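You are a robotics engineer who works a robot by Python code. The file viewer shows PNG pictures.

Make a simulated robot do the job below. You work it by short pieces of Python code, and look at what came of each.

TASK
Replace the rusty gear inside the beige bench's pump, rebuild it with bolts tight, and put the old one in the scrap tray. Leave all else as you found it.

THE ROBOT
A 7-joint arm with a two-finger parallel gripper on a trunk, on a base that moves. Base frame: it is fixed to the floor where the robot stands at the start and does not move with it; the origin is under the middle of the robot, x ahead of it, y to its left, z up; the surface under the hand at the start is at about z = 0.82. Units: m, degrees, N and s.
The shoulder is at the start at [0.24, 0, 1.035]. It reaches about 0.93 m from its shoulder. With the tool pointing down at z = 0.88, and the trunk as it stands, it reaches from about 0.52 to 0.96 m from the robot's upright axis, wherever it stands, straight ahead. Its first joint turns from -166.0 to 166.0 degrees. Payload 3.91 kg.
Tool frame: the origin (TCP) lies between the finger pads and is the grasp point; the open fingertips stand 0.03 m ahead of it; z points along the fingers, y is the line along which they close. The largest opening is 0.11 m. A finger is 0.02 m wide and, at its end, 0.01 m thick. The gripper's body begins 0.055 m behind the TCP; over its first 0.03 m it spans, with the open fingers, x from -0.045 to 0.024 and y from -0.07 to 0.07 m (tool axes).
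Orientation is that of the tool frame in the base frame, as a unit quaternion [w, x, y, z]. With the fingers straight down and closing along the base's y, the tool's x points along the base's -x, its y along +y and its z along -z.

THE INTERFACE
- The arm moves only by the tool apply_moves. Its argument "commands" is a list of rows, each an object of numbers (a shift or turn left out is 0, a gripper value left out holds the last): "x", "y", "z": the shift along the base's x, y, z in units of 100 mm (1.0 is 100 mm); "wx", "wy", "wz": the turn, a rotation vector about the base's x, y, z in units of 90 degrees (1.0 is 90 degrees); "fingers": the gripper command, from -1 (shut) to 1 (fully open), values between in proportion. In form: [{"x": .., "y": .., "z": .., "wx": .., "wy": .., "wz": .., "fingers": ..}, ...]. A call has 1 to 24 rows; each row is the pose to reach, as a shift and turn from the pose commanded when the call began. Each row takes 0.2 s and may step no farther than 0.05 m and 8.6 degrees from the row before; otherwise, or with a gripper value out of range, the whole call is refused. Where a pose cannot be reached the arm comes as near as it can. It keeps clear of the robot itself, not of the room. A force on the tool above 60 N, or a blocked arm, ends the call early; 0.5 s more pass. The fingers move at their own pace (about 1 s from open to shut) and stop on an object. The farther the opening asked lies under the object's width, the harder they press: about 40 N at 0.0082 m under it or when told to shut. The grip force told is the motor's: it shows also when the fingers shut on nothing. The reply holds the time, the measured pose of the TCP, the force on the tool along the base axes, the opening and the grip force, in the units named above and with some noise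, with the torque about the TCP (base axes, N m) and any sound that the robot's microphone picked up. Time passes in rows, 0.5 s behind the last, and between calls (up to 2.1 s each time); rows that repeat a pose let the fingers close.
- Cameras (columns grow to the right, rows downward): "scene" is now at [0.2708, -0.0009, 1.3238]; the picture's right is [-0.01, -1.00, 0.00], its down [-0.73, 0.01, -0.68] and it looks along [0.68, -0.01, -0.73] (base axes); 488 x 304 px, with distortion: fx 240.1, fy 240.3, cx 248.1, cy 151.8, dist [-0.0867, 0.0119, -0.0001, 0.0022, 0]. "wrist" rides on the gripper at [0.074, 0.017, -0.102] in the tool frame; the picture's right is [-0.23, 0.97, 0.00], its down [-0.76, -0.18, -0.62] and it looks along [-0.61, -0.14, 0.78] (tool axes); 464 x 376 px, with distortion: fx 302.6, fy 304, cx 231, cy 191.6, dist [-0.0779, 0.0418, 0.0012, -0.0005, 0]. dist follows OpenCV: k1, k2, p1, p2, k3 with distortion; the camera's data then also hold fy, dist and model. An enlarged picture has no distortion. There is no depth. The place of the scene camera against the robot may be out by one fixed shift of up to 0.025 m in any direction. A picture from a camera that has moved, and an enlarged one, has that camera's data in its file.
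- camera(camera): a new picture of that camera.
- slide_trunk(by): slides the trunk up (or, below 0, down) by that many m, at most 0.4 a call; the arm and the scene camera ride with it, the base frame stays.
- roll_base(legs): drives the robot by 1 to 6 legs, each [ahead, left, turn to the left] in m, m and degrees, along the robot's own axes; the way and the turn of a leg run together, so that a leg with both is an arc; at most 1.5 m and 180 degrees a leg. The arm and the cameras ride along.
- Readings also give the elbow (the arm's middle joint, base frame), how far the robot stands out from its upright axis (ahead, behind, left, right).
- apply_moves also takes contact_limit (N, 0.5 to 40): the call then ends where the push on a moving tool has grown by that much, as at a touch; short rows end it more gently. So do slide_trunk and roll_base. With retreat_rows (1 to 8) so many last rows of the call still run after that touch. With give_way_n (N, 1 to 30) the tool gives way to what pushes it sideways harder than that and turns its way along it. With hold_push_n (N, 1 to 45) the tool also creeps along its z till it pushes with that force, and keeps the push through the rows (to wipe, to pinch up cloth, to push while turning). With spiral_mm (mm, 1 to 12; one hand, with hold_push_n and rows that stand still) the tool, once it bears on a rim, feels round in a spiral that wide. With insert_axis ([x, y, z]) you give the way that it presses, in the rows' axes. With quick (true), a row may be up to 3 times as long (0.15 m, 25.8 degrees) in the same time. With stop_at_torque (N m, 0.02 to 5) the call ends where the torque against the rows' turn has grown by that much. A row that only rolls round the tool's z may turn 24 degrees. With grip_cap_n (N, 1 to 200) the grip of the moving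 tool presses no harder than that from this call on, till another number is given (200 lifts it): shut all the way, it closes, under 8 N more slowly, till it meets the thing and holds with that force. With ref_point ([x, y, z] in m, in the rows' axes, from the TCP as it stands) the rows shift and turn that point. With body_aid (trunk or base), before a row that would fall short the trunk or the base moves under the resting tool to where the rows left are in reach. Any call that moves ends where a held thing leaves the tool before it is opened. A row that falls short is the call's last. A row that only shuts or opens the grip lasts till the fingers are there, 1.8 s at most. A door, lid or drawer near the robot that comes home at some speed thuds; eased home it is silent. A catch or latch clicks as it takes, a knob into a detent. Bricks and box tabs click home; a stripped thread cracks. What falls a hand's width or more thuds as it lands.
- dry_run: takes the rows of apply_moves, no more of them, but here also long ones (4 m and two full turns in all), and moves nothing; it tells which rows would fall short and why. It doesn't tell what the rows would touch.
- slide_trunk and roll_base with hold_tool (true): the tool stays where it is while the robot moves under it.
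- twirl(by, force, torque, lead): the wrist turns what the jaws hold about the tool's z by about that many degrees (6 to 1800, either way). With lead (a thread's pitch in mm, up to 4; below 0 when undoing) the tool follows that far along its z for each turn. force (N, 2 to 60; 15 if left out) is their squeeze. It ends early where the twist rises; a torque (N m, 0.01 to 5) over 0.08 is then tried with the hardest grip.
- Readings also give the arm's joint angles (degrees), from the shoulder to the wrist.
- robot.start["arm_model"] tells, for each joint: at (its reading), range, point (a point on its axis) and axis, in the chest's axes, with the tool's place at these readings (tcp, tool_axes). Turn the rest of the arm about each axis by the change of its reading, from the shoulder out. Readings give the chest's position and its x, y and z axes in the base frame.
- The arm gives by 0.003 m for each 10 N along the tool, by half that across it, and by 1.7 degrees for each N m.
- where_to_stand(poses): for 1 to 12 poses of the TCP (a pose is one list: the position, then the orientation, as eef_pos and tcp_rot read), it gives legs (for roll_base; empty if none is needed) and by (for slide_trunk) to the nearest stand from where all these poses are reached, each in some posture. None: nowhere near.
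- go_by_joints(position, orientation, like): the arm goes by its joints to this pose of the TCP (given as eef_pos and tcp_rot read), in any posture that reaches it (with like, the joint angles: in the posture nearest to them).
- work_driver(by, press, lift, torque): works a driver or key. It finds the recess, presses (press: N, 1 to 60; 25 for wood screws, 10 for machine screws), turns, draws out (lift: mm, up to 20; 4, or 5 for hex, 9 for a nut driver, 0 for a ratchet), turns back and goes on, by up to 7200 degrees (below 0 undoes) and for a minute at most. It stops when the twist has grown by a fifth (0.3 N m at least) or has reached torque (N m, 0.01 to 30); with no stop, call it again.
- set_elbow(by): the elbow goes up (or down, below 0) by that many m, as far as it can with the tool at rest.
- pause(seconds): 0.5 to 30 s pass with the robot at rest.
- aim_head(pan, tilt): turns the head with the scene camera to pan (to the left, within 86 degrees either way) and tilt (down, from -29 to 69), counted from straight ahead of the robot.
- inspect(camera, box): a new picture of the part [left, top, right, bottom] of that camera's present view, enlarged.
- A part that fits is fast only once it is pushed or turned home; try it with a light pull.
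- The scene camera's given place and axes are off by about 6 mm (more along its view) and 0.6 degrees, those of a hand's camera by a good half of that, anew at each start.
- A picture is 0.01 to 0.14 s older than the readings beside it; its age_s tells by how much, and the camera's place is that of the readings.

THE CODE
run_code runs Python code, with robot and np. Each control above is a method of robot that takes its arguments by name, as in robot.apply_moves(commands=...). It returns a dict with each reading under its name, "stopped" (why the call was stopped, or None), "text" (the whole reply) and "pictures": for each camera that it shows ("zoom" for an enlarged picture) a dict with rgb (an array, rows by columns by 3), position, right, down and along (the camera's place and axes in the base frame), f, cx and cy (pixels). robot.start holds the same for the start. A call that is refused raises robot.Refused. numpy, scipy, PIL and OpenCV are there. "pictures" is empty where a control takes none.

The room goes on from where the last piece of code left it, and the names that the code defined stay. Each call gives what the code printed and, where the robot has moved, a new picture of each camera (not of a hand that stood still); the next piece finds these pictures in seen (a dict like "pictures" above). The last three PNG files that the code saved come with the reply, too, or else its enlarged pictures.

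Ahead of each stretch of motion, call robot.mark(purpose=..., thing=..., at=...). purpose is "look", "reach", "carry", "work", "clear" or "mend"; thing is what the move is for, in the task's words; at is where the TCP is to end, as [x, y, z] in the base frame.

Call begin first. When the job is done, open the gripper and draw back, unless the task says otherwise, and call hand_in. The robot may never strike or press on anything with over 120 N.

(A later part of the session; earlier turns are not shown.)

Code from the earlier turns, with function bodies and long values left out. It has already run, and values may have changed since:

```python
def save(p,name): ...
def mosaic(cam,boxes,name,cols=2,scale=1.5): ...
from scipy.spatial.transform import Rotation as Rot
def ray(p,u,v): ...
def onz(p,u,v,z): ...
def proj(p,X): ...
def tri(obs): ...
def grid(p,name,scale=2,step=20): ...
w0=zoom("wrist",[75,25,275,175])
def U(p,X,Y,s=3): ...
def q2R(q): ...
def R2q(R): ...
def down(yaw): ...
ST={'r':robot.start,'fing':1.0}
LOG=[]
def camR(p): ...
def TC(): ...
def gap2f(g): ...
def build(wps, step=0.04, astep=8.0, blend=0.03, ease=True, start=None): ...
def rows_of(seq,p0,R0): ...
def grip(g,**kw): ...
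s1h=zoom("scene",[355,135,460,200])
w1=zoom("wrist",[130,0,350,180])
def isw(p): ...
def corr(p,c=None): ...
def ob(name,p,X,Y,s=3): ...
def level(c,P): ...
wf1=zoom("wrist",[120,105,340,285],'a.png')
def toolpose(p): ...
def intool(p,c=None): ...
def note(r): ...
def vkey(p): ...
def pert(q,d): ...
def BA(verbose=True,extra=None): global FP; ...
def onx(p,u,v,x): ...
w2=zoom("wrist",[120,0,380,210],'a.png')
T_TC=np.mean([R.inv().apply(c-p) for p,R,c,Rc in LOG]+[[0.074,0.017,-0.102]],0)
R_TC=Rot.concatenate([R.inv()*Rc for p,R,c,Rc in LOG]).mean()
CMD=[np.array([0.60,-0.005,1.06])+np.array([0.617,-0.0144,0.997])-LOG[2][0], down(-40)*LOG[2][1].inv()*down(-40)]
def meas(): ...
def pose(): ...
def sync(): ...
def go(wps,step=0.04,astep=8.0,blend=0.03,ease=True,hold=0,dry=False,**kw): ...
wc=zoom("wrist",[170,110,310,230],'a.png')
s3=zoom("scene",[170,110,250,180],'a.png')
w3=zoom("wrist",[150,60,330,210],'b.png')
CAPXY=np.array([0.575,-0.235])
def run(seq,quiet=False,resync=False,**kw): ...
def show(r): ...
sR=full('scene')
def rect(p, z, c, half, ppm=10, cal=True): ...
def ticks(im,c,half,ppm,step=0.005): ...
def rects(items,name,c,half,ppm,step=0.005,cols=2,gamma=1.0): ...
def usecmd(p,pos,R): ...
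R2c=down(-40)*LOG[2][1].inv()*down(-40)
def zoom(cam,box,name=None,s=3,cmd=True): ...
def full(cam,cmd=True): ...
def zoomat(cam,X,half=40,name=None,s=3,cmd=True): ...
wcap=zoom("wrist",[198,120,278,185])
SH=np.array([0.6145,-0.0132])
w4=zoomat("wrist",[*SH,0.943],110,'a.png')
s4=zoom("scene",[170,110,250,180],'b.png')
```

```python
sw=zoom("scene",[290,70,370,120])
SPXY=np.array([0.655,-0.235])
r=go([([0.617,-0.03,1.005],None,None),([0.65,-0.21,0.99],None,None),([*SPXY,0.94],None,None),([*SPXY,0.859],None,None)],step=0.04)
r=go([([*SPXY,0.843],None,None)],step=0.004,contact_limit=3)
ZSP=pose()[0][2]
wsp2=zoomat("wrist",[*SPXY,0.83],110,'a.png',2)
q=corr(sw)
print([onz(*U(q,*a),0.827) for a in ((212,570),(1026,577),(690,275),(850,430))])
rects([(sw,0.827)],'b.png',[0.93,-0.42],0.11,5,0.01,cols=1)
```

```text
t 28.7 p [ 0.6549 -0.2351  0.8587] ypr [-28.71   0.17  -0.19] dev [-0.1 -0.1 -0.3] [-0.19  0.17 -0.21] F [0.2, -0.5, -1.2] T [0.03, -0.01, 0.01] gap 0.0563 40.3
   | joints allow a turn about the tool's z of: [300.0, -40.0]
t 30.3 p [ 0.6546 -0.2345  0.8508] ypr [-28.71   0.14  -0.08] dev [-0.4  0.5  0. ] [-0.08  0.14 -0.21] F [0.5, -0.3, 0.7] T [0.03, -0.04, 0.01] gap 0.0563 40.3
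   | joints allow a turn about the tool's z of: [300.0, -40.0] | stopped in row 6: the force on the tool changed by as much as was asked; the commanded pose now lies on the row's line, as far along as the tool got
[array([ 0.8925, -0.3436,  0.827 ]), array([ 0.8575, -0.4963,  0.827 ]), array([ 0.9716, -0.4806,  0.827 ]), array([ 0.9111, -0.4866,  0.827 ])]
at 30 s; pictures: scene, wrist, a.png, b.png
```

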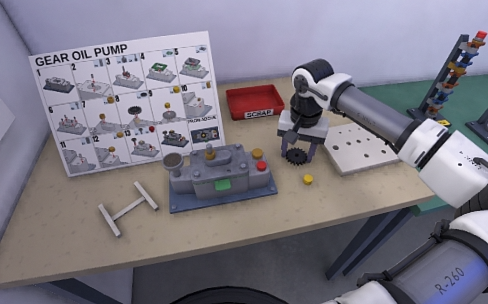

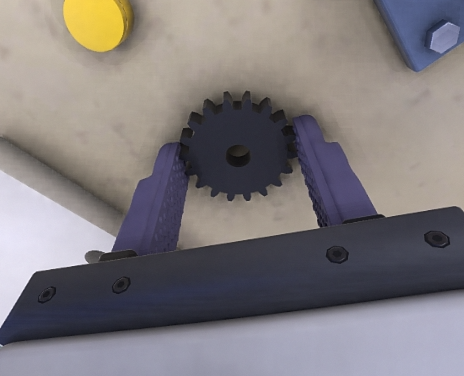

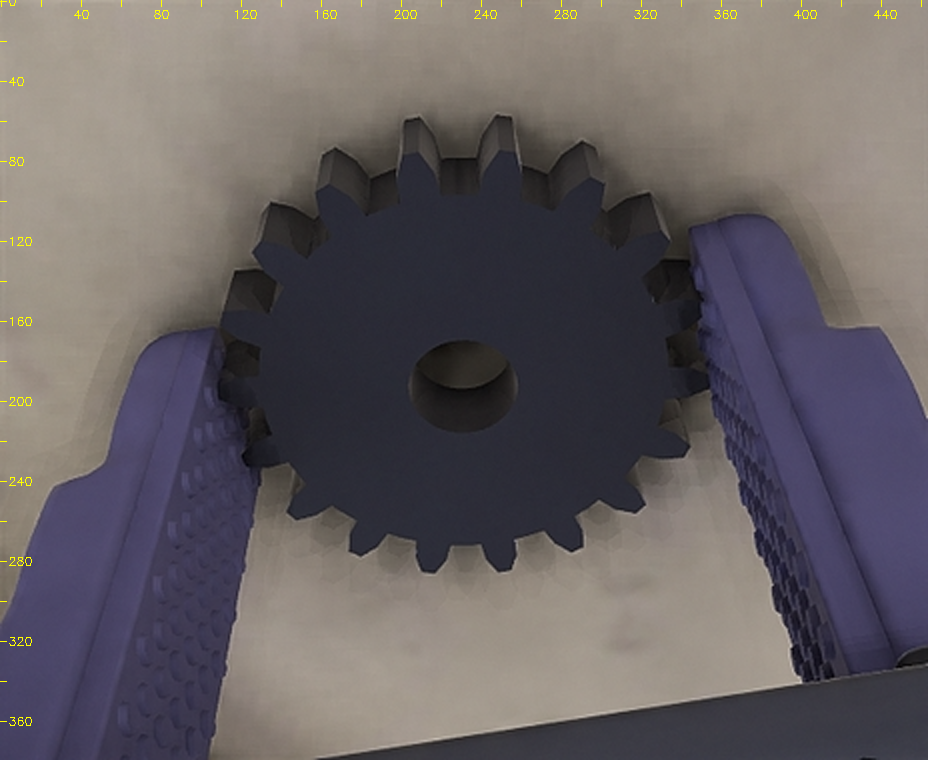

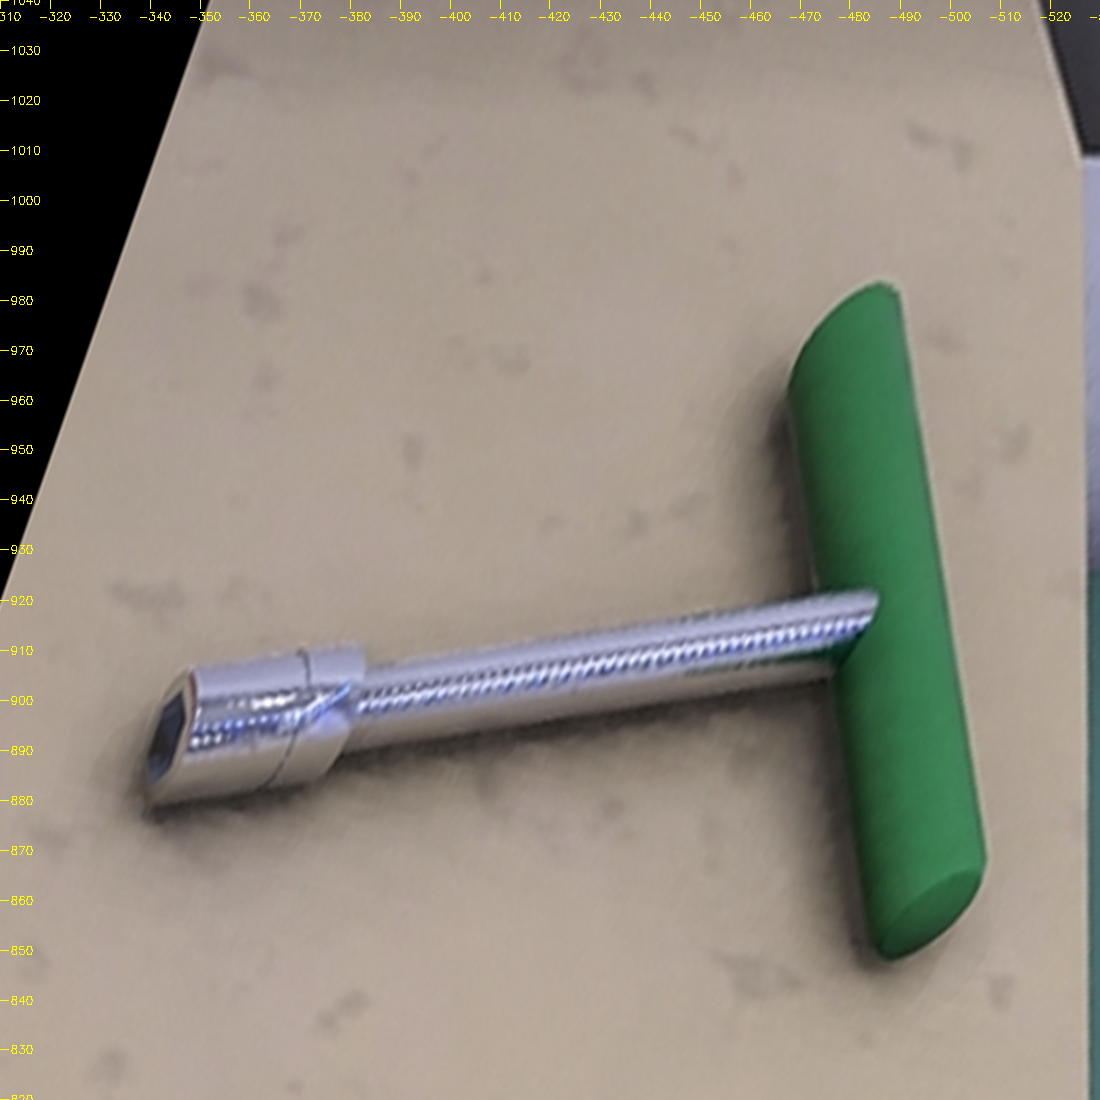

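```python
q=corr(s4)
print('spacer bottom front',onx(*U(q,748,670),SH[0]-0.011),'top front',onx(*U(q,744,612),SH[0]-0.011), 'width',onz(*U(q,667,572),0.933),onz(*U(q,808,562),0.933))
robot.mark(purpose="clear",thing="sprocket",at=[*SPXY,0.93])
grip(0.07)
robot.mark(purpose="reach",thing="spacer on the pump's shaft",at=[*SH,0.995])
r=go([([*SPXY,0.93],None,0.07),([0.64,-0.18,1.005],down(-20),0.06),([0.6145,-0.04,1.01],down(0),0.04),([*SH,0.997],down(0),0.038)],step=0.04,blend=0.02)
w5=zoom("wrist",[100,0,380,215],'a.png')
```

```text
spacer bottom front [ 0.6035 -0.0123  0.9201] top front [ 0.6035 -0.0132  0.9338] width [ 0.6154 -0.0021  0.933 ] [ 0.6128 -0.0243  0.933 ]
t 30.8 p [ 0.6547 -0.2344  0.8508] ypr [-28.71   0.14  -0.08] dev [-0.3  0.6  0. ] [-0.08  0.14 -0.21] F [0.8, 0.3, -0.2] T [0.0, -0.02, 0.04] gap 0.0702 0.1
   | mean force: [-0.11, -0.4, -0.06] | joints allow a turn about the tool's z of: [300.0, -40.0]
t 33.6 p [ 0.614  -0.0131  0.9965] ypr [-0.23 -0.11 -0.11] dev [-0.5  0.1 -0.5] [-0.11 -0.11 -0.23] F [0.9, 0.6, -0.7] T [-0.01, 0.03, -0.01] gap 0.0426 0.0
   | joints allow a turn about the tool's z of: [80.0, -50.0]
at 34 s; pictures: scene, wrist, a.png
```

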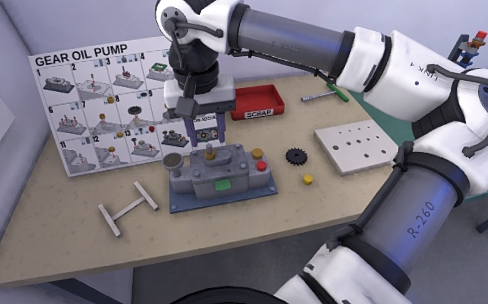

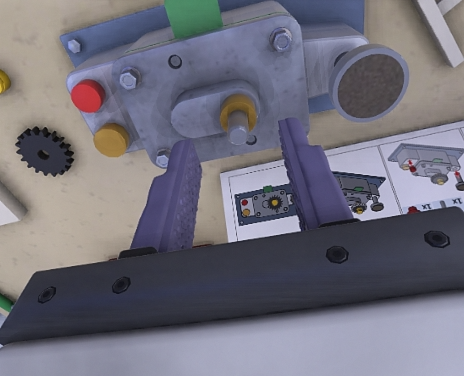

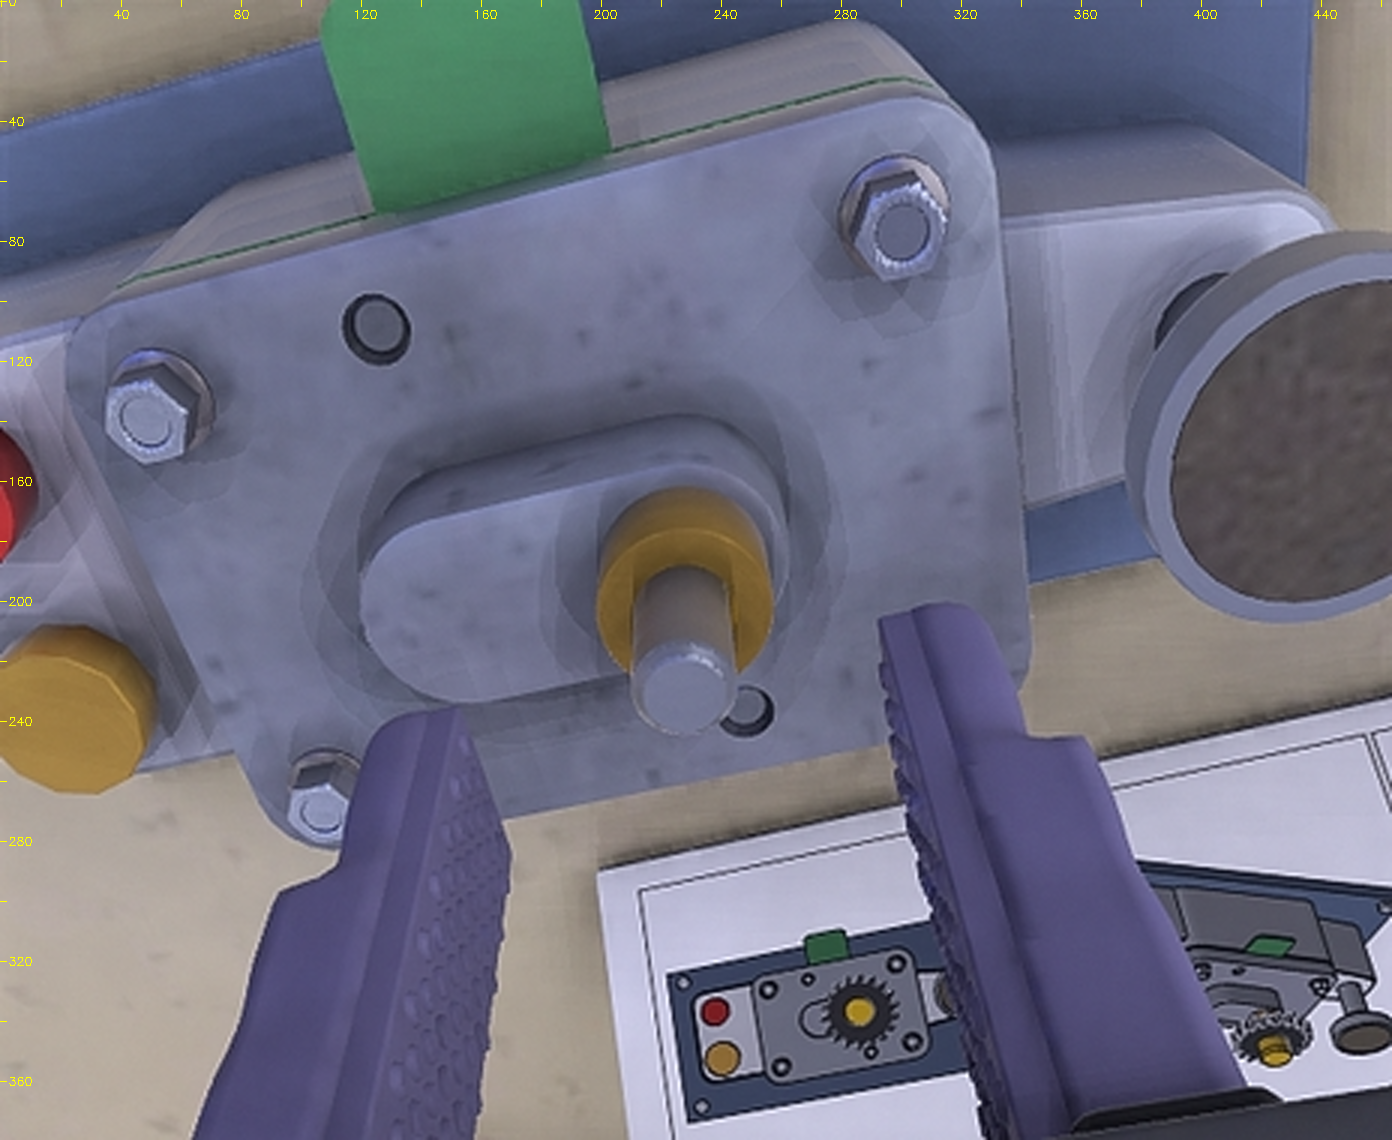

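```python
for k,a in {'boltFL':(902,232),'boltFR':(145,421),'boltBR':(320,812),'dowelhole':(377,329),'shafttop':(684,694)}.items(): ob(k,w5,*a)
for k,a in {'boltBR':(446,916),'dowelhole':(201,323),'shafttop':(695,664)}.items(): ob(k,w4,*a)
ob('shafttop',s3,717,470)
P=BA(extra=level)
_build=build
def build(wps,step=0.04,astep=8.0,blend=0.03,ease=True,start=None):
    seq=_build(wps,step,astep,blend,ease,start)
    # fingers: jump to each waypoint's value as its segment begins
    p0,R0=start if start else pose()
    Ps=[p0];Rs=[R0];Fs=[ST['fing']]
    for w in wps:
        Ps.append(np.array(w[0],float)); Rs.append(w[1] if len(w)>1 and w[1] is not None else Rs[-1]); Fs.append(gap2f(w[2]) if len(w)>2 and w[2] is not None else Fs[-1])
    cost=lambda a,Ra,b,Rb:max(np.linalg.norm(b-a)/step,np.degrees((Rb*Ra.inv()).magnitude())/astep,1e-3)
    C=np.cumsum([cost(Ps[i],Rs[i],Ps[i+1],Rs[i+1]) for i in range(len(wps))]); C/=C[-1]
    L=[(p0,R0)]+[(a,b) for a,b,_ in seq]; c=np.r_[0,np.cumsum([cost(*L[i],*L[i+1]) for i in range(len(seq))])]; c/=c[-1]
    out=[]
    for i,(a,b,_) in enumerate(seq):
        k=min(int(np.searchsorted(C,c[i]+1e-6)),len(wps)-1)
        if i==len(seq)-1: k=len(wps)-1
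        out.append((a,b,Fs[k+1]))
    return out
SH=P['shafttop'][:2].copy(); print(SH)
```

```text
rms 0.5581709557654864 FP [0.0093 0.0008 0.0301]
wrist [-2.6919 -0.705  -4.6704] [-0.2225  0.0362 -0.3839] sd [0.4596 0.5151 0.9148] [0.1464 0.1609 0.111 ]
scene [-4.2606 16.6532 14.1532] [-0.1613  0.5655  0.1814] sd [2.1222 2.2058 0.901 ] [0.2388 0.2413 0.087 ]
  view [-0.2  -0.13  0.35] [-0.06  0.05  0.02]
  view [-0.12 -0.21 -0.69] [ 0.04  0.02 -0.03]
  view [-0.29  0.47  0.25] [0.07 0.03 0.08]
  view [-0.02  0.02  0.15] [-0.06  0.   -0.02]
  view [-0.05 -0.32 -0.  ] [-0.06  0.02  0.03]
  view [ 0.48 -0.11 -0.03] [-0.02 -0.08  0.01]
baseFL [0.5642 0.0843 0.8333] [0.8 0.5 1.4]
baseFR [ 0.5652 -0.1422  0.8333] [0.7 0.8 1.4]
boltBL [0.6452 0.021  0.9113] [0.6 0.5 1.1]
boltBR [ 0.6455 -0.0771  0.9112] [0.6 0.6 1.1]
boltFL [0.5833 0.0207 0.9112] [0.5 0.4 1.1]
boltFR [ 0.5838 -0.0774  0.9113] [0.5 0.5 1.1]
brass [ 0.63   -0.1199  0.8925] [0.9 0.7 1.4]
cap [ 0.6143 -0.0125  0.9601] [0.5 0.5 1.2]
dowelhole [ 0.5815 -0.0463  0.903 ] [0.5 0.5 1.2]
red [ 0.5923 -0.12    0.8929] [0.7 0.7 1.3]
shafttop [ 0.6145 -0.0135  0.955 ] [0.6 0.5 1.2]
strainer [0.6142 0.0659 0.928 ] [0.9 0.5 1.4]
[ 0.6145 -0.0135]
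at 34 s; pictures: none, as the robot has not moved
```

```python
SH=np.array([0.6144,-0.0133])
robot.mark(purpose="reach",thing="spacer on the pump's shaft",at=[*SH,0.9530])
r=go([([*SH,0.9530],down(0),0.038)],step=0.015)
r=grip(0.0)
wsc=zoomat("wrist",[*SH,0.933],70,'a.png',2)
robot.mark(purpose="carry",thing="spacer to the bench",at=[0.735,-0.235,0.85])
r=go([([*SH,0.999],None,None)],step=0.008,contact_limit=12)
```

```text
t 35.0 p [ 0.6136 -0.0128  0.9521] ypr [-0.23 -0.11 -0.23] dev [-0.8  0.5 -0.9] [-0.23 -0.11 -0.23] F [0.1, 0.0, 0.3] T [0.0, -0.01, -0.01] gap 0.0383 0.0
   | joints allow a turn about the tool's z of: [120.0, -50.0]
t 35.8 p [ 0.6135 -0.0125  0.9523] ypr [-0.23 -0.11 -0.11] dev [-0.9  0.8 -0.7] [-0.11 -0.11 -0.23] F [-0.8, 1.5, 0.7] T [0.03, 0.02, 0.02] gap 0.0207 39.4
   | mean force: [0.09, 0.37, 0.36] | joints allow a turn about the tool's z of: [120.0, -50.0]
t 38.2 p [ 0.6142 -0.0131  0.9989] ypr [-0.23 -0.11 -0.23] dev [-0.2  0.2 -0.1] [-0.23 -0.11 -0.23] F [-0.6, 0.4, 0.1] T [0.0, -0.02, -0.02] gap 0.0207 40.1
   | joints allow a turn about the tool's z of: [80.0, -50.0]
at 38 s; pictures: scene, wrist, a.png
```

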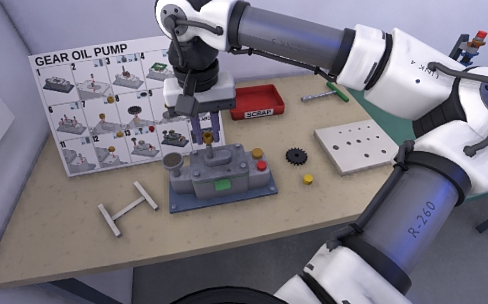

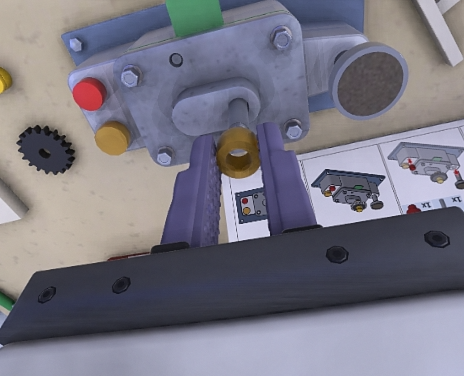

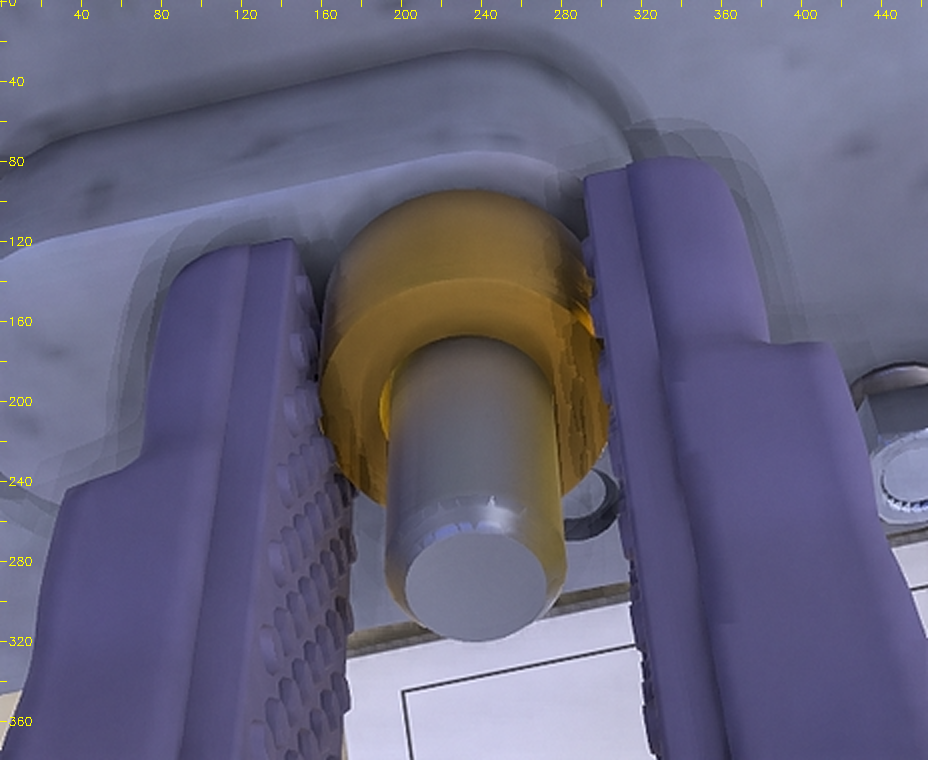

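```python
w6=zoom("wrist",[100,0,380,215])
SCXY=np.array([0.735,-0.235])
r=go([([0.62,-0.03,1.003],None,None),([0.72,-0.21,0.99],None,None),([*SCXY,0.94],None,None),([*SCXY,0.860],None,None)],step=0.04)
r=go([([*SCXY,0.843],None,None)],step=0.004,contact_limit=3)
ZSC=pose()[0][2]
q=corr(s1h)
a=onz(*U(q,345,812),0.819); print(a, onx(*U(q,390,755),a[0]))
rects([(s1h,0.839)],'a.png',[0.65,-0.41],0.11,6,0.01,cols=1)
```

```text
t 40.7 p [ 0.7336 -0.2354  0.8591] ypr [-0.23 -0.11 -0.23] dev [-1.4 -0.4 -0.9] [-0.23 -0.11 -0.23] F [-0.7, 0.2, -1.0] T [0.01, -0.04, 0.01] gap 0.0207 39.9
   | joints allow a turn about the tool's z of: [330.0, -10.0]
t 42.2 p [ 0.7344 -0.2347  0.8498] ypr [-0.23 -0.11 -0.23] dev [-0.6  0.3  0. ] [-0.23 -0.11 -0.23] F [-0.6, 0.5, 1.0] T [-0.04, -0.01, 0.02] gap 0.0207 40.1
   | joints allow a turn about the tool's z of: [330.0, -10.0] | stopped in row 5: the force on the tool changed by as much as was asked; the commanded pose now lies on the row's line, as far along as the tool got
[ 0.5695 -0.3248  0.819 ] [ 0.5695 -0.325   0.8384]
at 42 s; pictures: scene, wrist, a.png
```

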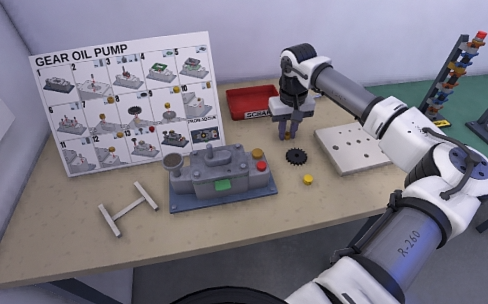

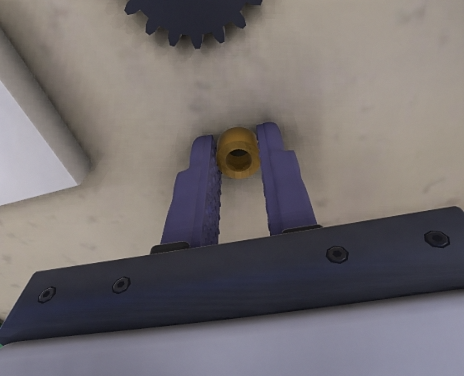

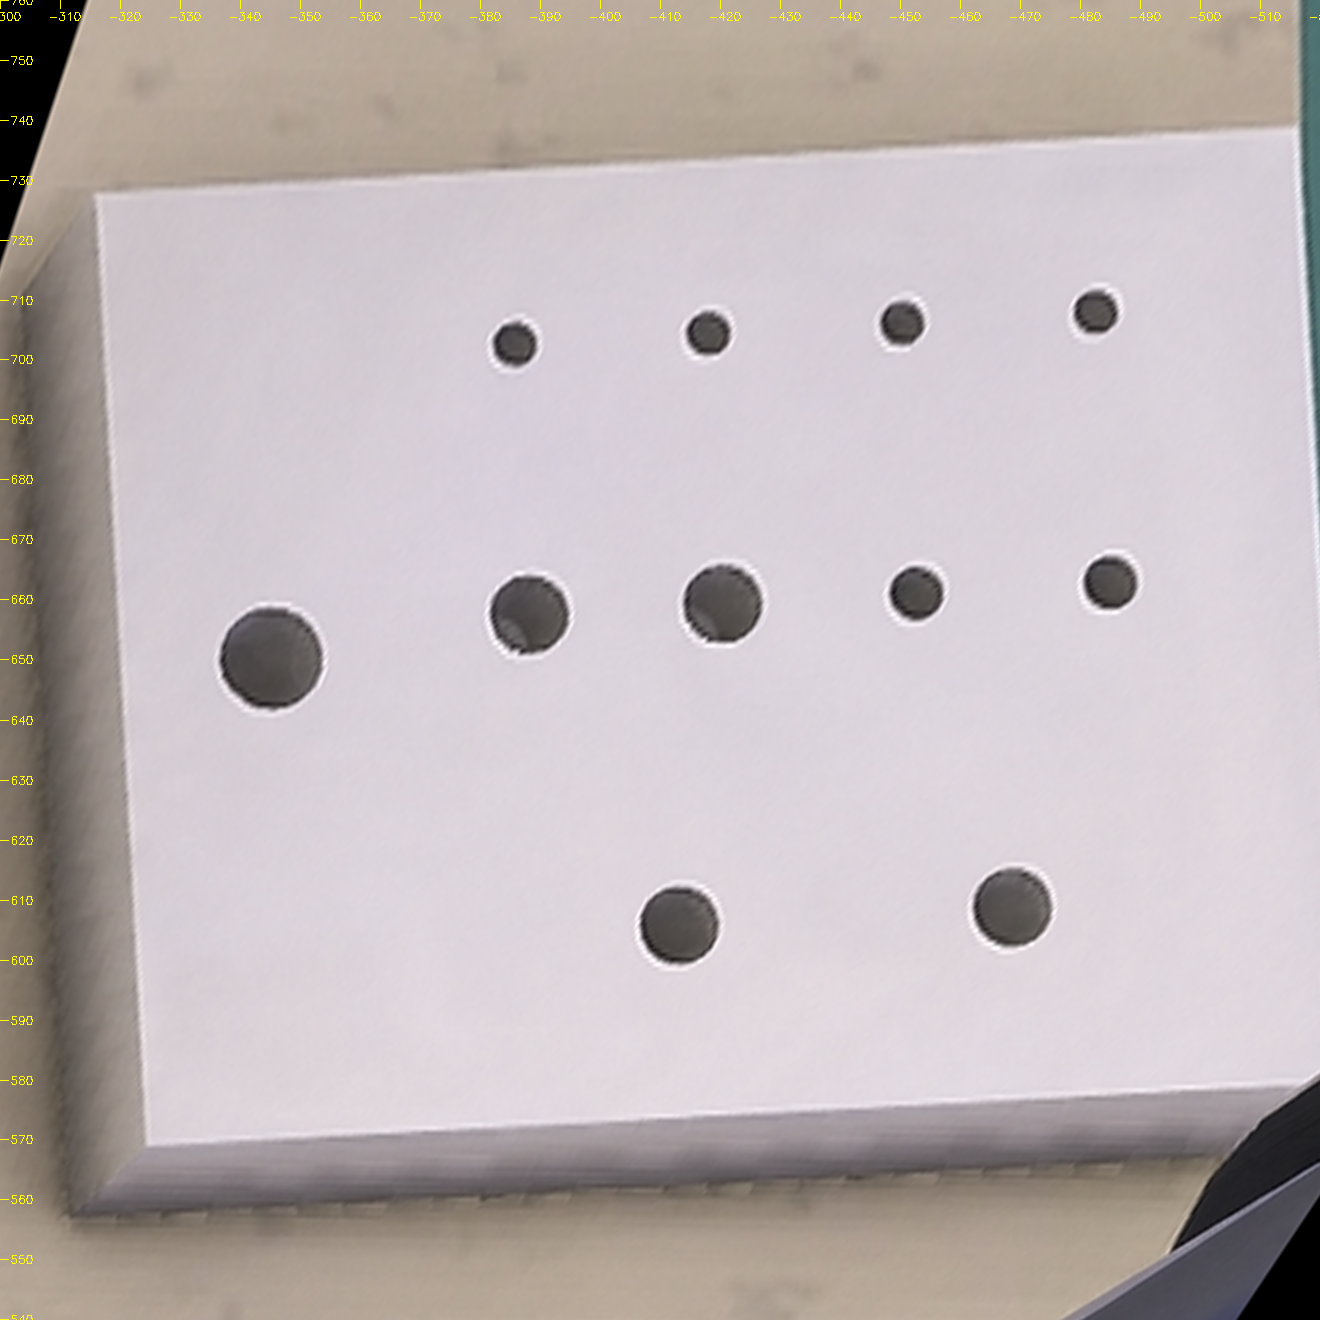

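```python
sc=full('scene')
print(tri([(corr(sc),481,35),(corr(sR),119.3,125)]))
print(ST['r']['elbow'],ST['r']['joint angles'])
q=corr(sc)
for uv in ((415,205),(330,274),(345,272),(3,288),(330,72),(447,208),(487,194)): print(uv,onz(q,*uv,0.82),onz(q,*uv,0.0),onz(q,*uv,0.74))
grid(sc,'a.png',3)
```

```text
(array([ 0.8355, -0.9016,  1.0499]), [0.98, 0.98])
[0.3871, -0.3325, 1.0382] [71.8, 90.7, -87.5, 92.9, -89.4, 92.4, -158.6]
(415, 205) [ 0.4523 -0.4616  0.82  ] [ 0.7688 -1.2225  0.    ] [ 0.4832 -0.5359  0.74  ]
(330, 274) [ 0.3606 -0.198   0.82  ] [ 0.5207 -0.5085  0.    ] [ 0.3763 -0.2282  0.74  ]
(345, 272) [ 0.357  -0.2277  0.82  ] [ 0.5109 -0.5891  0.    ] [ 0.372 -0.263  0.74 ]
(3, 288) [0.4514 0.4278 0.82  ] [0.7664 1.186  0.    ] [0.4821 0.5018 0.74  ]
(330, 72) [ 1.0644 -0.5349  0.82  ] [ 2.4263 -1.4209  0.    ] [ 1.1973 -0.6214  0.74  ]
(447, 208) [ 0.4255 -0.5354  0.82  ] [ 0.6962 -1.4221  0.    ] [ 0.4519 -0.6219  0.74  ]
(487, 194) [ 0.4316 -0.6751  0.82  ] [ 0.7128 -1.8005  0.    ] [ 0.459  -0.7849  0.74  ]
at 42 s; pictures: a.png
```

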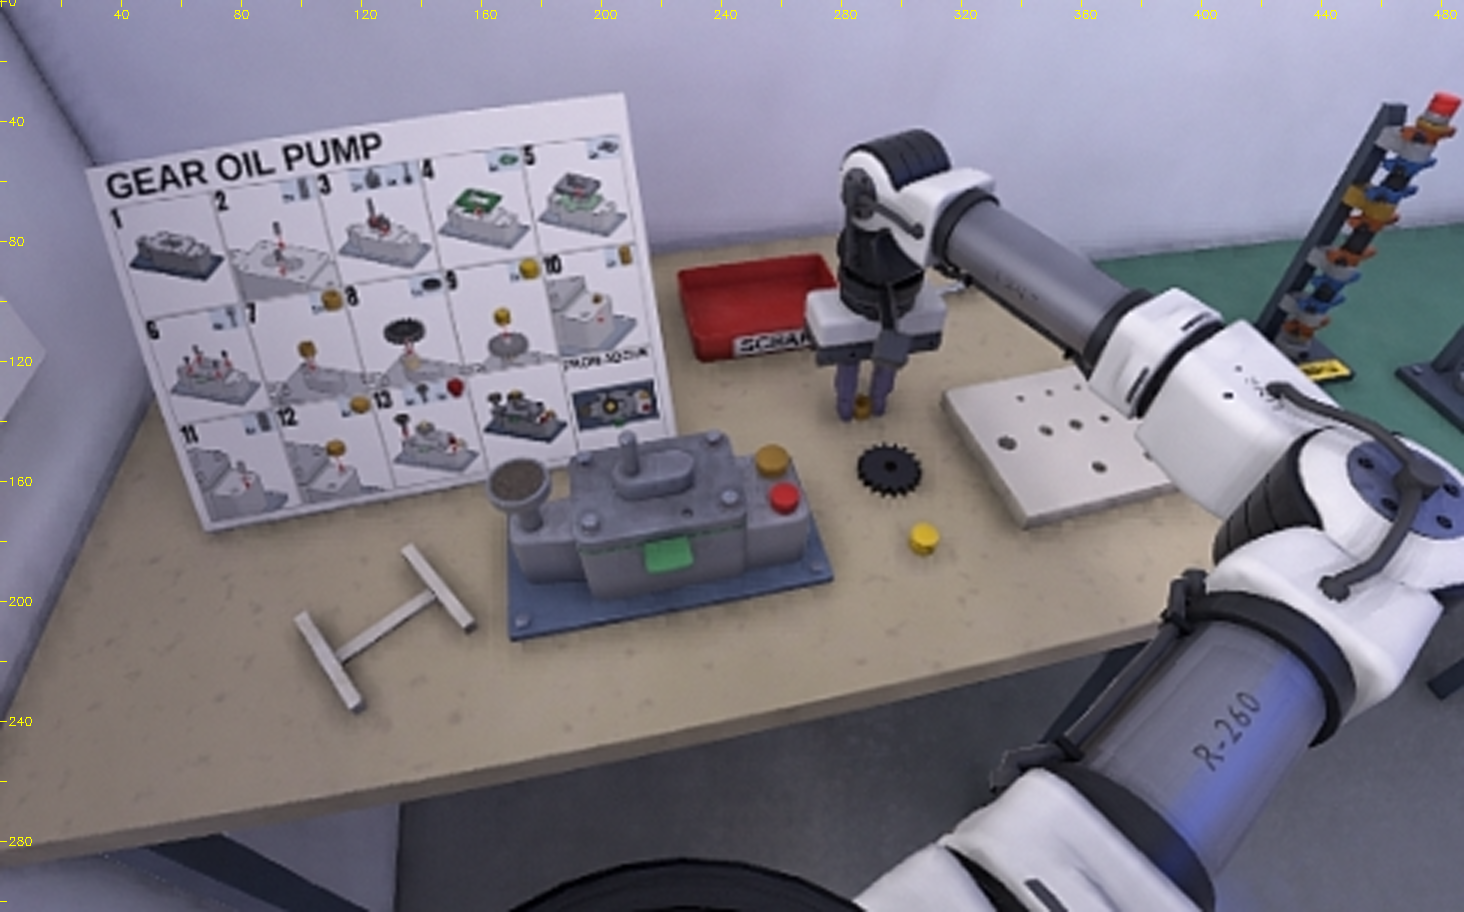

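```python
robot.mark(purpose="clear",thing="spacer",at=[*SCXY,0.95])
grip(0.04)
r=note(robot.slide_trunk(by=0.10)); CMD[0]=CMD[0]+[0,0,0.10]; show(r); print(r['chest position'],r['robot x, y, heading'])
robot.mark(purpose="reach",thing="T-handle wrench",at=[0.785,-0.565,0.95])
r=note(robot.roll_base(legs=[[0.05,-0.33,0]])); show(r); print(r['chest position'],r['robot x, y, heading'],r['chest axes'],r['joint angles'])
```

```text
t 43.2 p [ 0.7344 -0.2346  0.8498] ypr [-0.23 -0.11 -0.23] dev [-0.6  0.4  0. ] [-0.23 -0.11 -0.23] F [-0.3, 0.0, 0.0] T [-0.01, 0.02, 0.03] gap 0.0396 0.1
   | mean force: [-0.04, -0.06, 0.06] | joints allow a turn about the tool's z of: [330.0, -10.0]
t 45.0 p [ 0.7354 -0.2345  0.9489] ypr [-0.23 -0.11 -0.23] dev [ 0.4  0.5 -0.9] [-0.23 -0.11 -0.23] F [0.5, -0.3, 0.7] T [0.03, 0.0, 0.04] gap 0.0396 0.1
[0.1398, -0.0004, 1.1299] [0.0003, -0.0013, 0.0]
t 48.3 p [ 0.7855 -0.5648  0.9491] ypr [-0.11 -0.11 -0.23] dev [  50.5 -329.8   -0.7] [-0.23 -0.11 -0.11] F [0.0, -0.3, -0.4] T [-0.02, 0.0, -0.01] gap 0.0396 0.0
[0.1905, -0.3298, 1.1312] [0.0511, -0.3333, 0.2] [[1.0, 0.0015, 0.0002], [-0.0015, 1.0, -0.0002], [-0.0002, 0.0002, 1.0]] [71.7, 90.8, -87.3, 92.8, -89.2, 92.6, -158.7]
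at 48 s; pictures: scene, wrist
```

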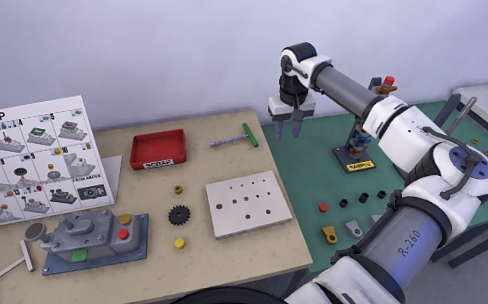

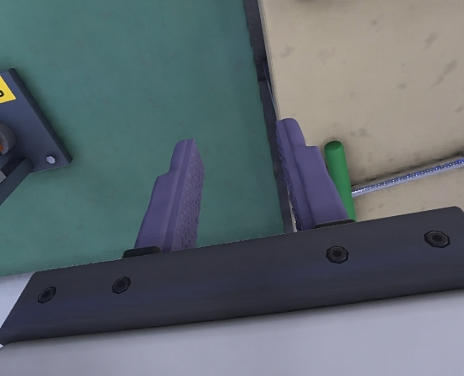

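```python
CMD[0]=np.array([0.7853,-0.5650,0.9493]); CMD[1]=down(0)
mosaic("scene",[[70,110,150,210],[300,170,410,250],[400,80,488,190],[120,100,270,190]],'a.png')
sw2=zoom("scene",[195,110,275,160],'b.png')
sh2=zoom("scene",[195,165,305,240],'c.png')
```

```text
at 48 s; pictures: a.png, b.png, c.png
```

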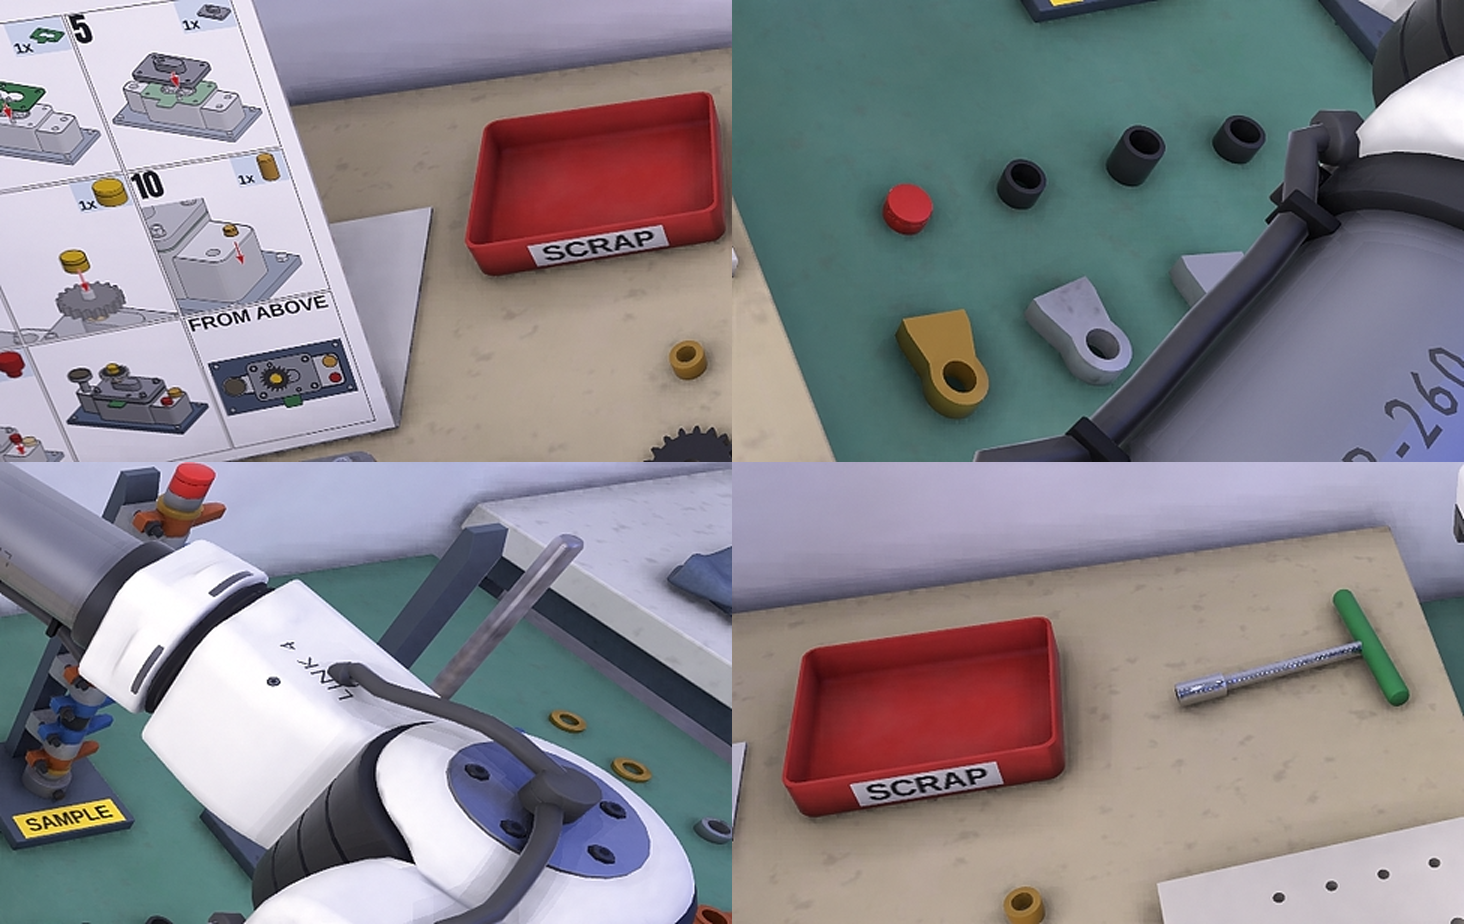

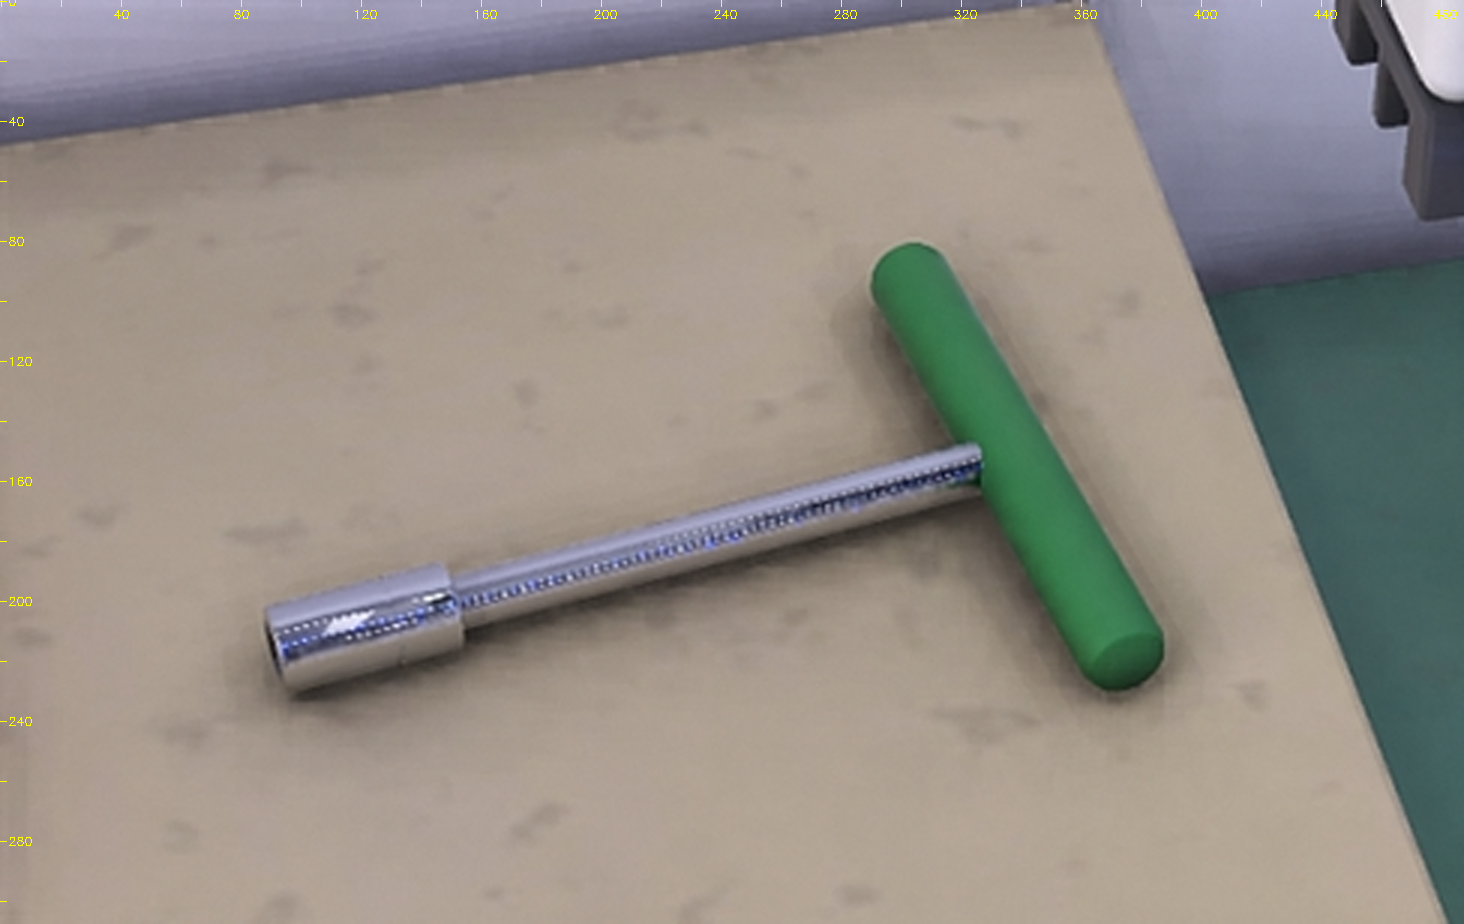

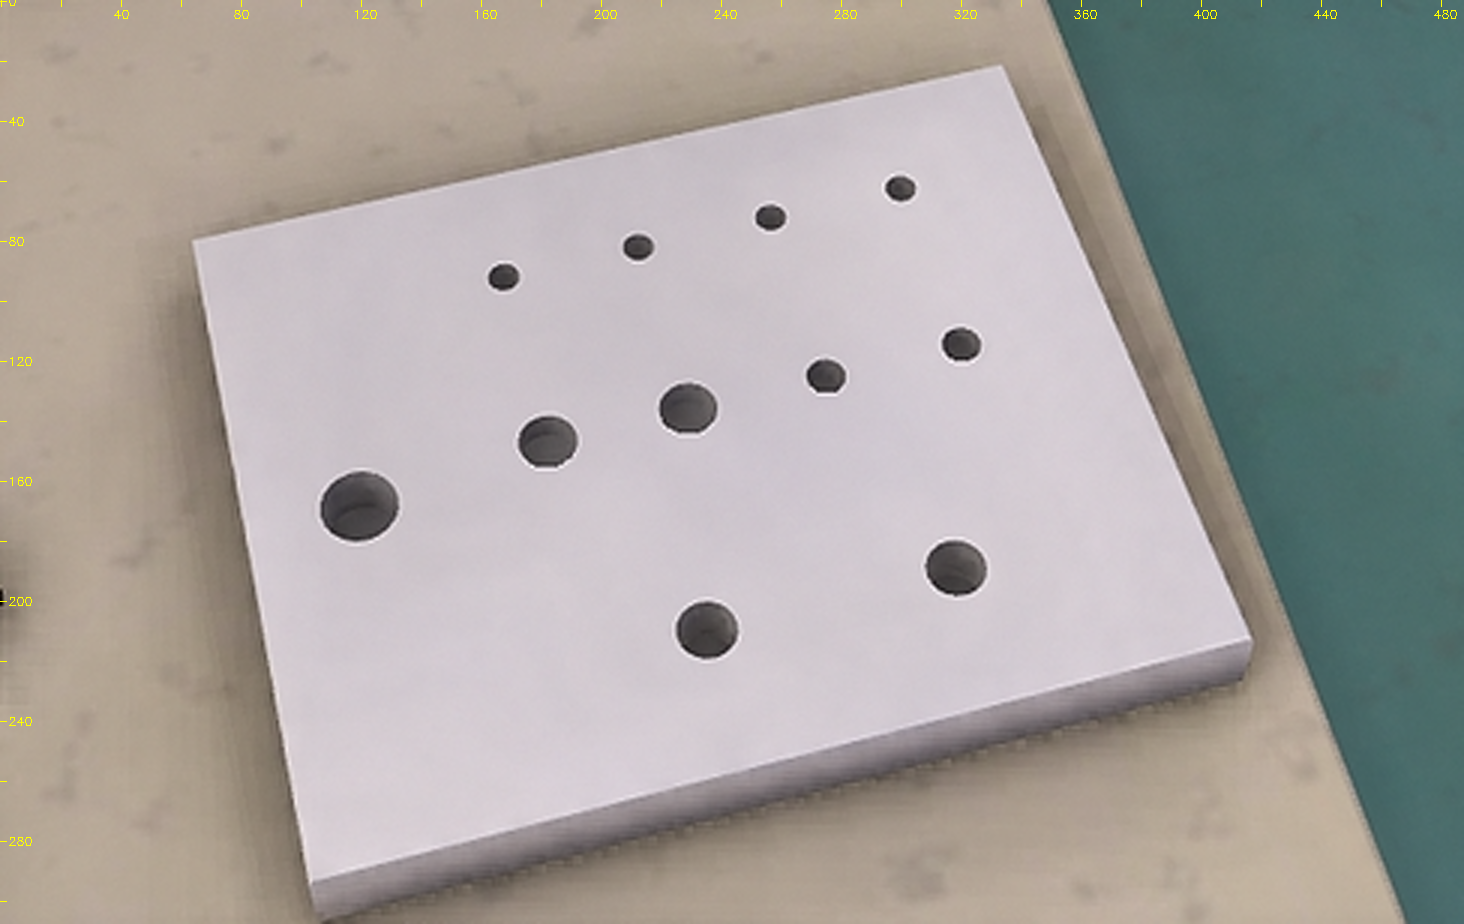

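```python
rects([(sw2,0.827),(sw,0.827)],'a.png',[0.91,-0.42],0.09,4,0.01,cols=2)
q=corr(sh2); print('holes',[onz(*U(q,*a),0.839) for a in ((359,506),(503,277),(638,247),(770,217),(900,188),(707,630),(956,568))])
q=corr(sw2); WT=onz(*U(q,279,650),0.827); HA=onz(*U(q,1124,659),0.827); HB=onz(*U(q,908,275),0.827); HC=(HA+HB)/2
print(WT,HA,HB,np.linalg.norm(HA-HB),np.linalg.norm(WT-HC),np.degrees(np.arctan2(*(WT-HC)[1::-1])))
def frame(z,x):
    z=np.array(z,float);z/=np.linalg.norm(z); x=np.array(x,float); x-=z*(x@z); x/=np.linalg.norm(x)
    return Rot.from_matrix(np.stack([x,np.cross(z,x),z],1))
sdir=(WT-HC)/np.linalg.norm(WT-HC); al=np.radians(30)
Rpick=frame(sdir*np.sin(al)+np.array([0,0,-1])*np.cos(al),sdir)
G=HC+sdir*0.040
Ppick=G-Rpick.apply([0,0,0.0275])
print(Ppick)
go([(Ppick-Rpick.apply([0,0,0.08]),Rpick,0.035),(Ppick,Rpick,None)],dry=True)
```

```text
holes [array([ 0.6481, -0.3443,  0.839 ]), array([ 0.7002, -0.3846,  0.839 ]), array([ 0.7018, -0.4167,  0.839 ]), array([ 0.7037, -0.4486,  0.839 ]), array([ 0.7053, -0.4806,  0.839 ]), array([ 0.6036, -0.4117,  0.839 ]), array([ 0.6065, -0.4667,  0.839 ])]
[ 0.8912 -0.3453  0.827 ] [ 0.8567 -0.496   0.827 ] [ 0.9699 -0.4792  0.827 ] 0.11441793419348179 0.14402491102028714 98.81757948735152
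[ 0.9093 -0.4617  0.8508]
14 rows: every row is in reach
at 48 s; pictures: scene, wrist, a.png
```

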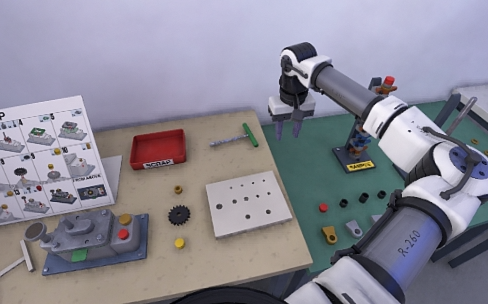

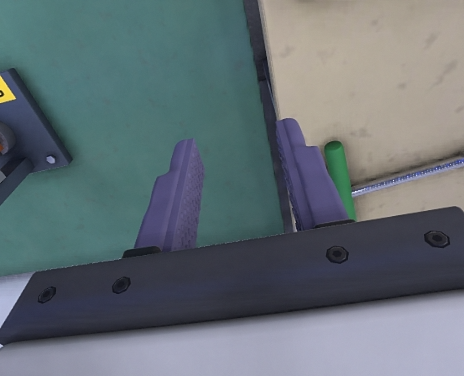

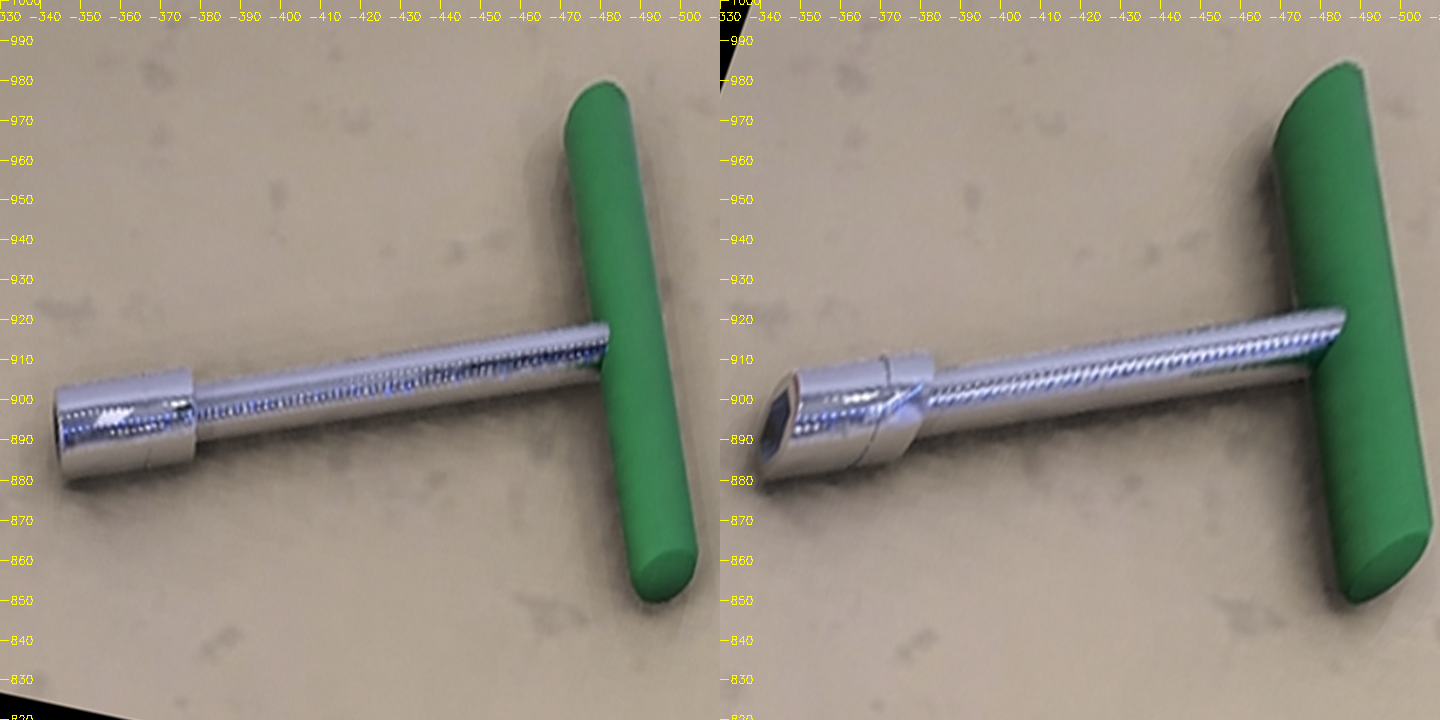

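```python
WR0=dict(WT=WT.copy(),HA=HA.copy(),HB=HB.copy())
robot.mark(purpose="reach",thing="T-handle wrench",at=list(Ppick))
r=go([(Ppick-Rpick.apply([0,0,0.07]),Rpick,0.035)])
print(r['joint angles'],r['elbow'])
ww=full('wrist'); ww1=zoom('wrist',[130,0,350,240]); ww2=zoom('wrist',[0,40,464,260])
rects([(ww1,0.827),(ww2,0.827)],'a.png',[0.91,-0.42],0.09,4,0.01,cols=2)
```

```text
t 51.1 p [ 0.9157 -0.4965  0.9117] ypr [-82.5    4.67  29.62] dev [ 1.1 -0.2  0.3] [-0.1   0.32  0.  ] F [0.5, 0.1, 0.1] T [0.03, 0.03, -0.01] gap 0.0346 0.0
   | joints allow a turn about the tool's z of: [280.0, -70.0]
[44.1, 83.9, -83.8, 43.2, -69.2, 95.0, -98.6] [0.5753, -0.5545, 1.0946]
at 51 s; pictures: scene, wrist, a.png
```

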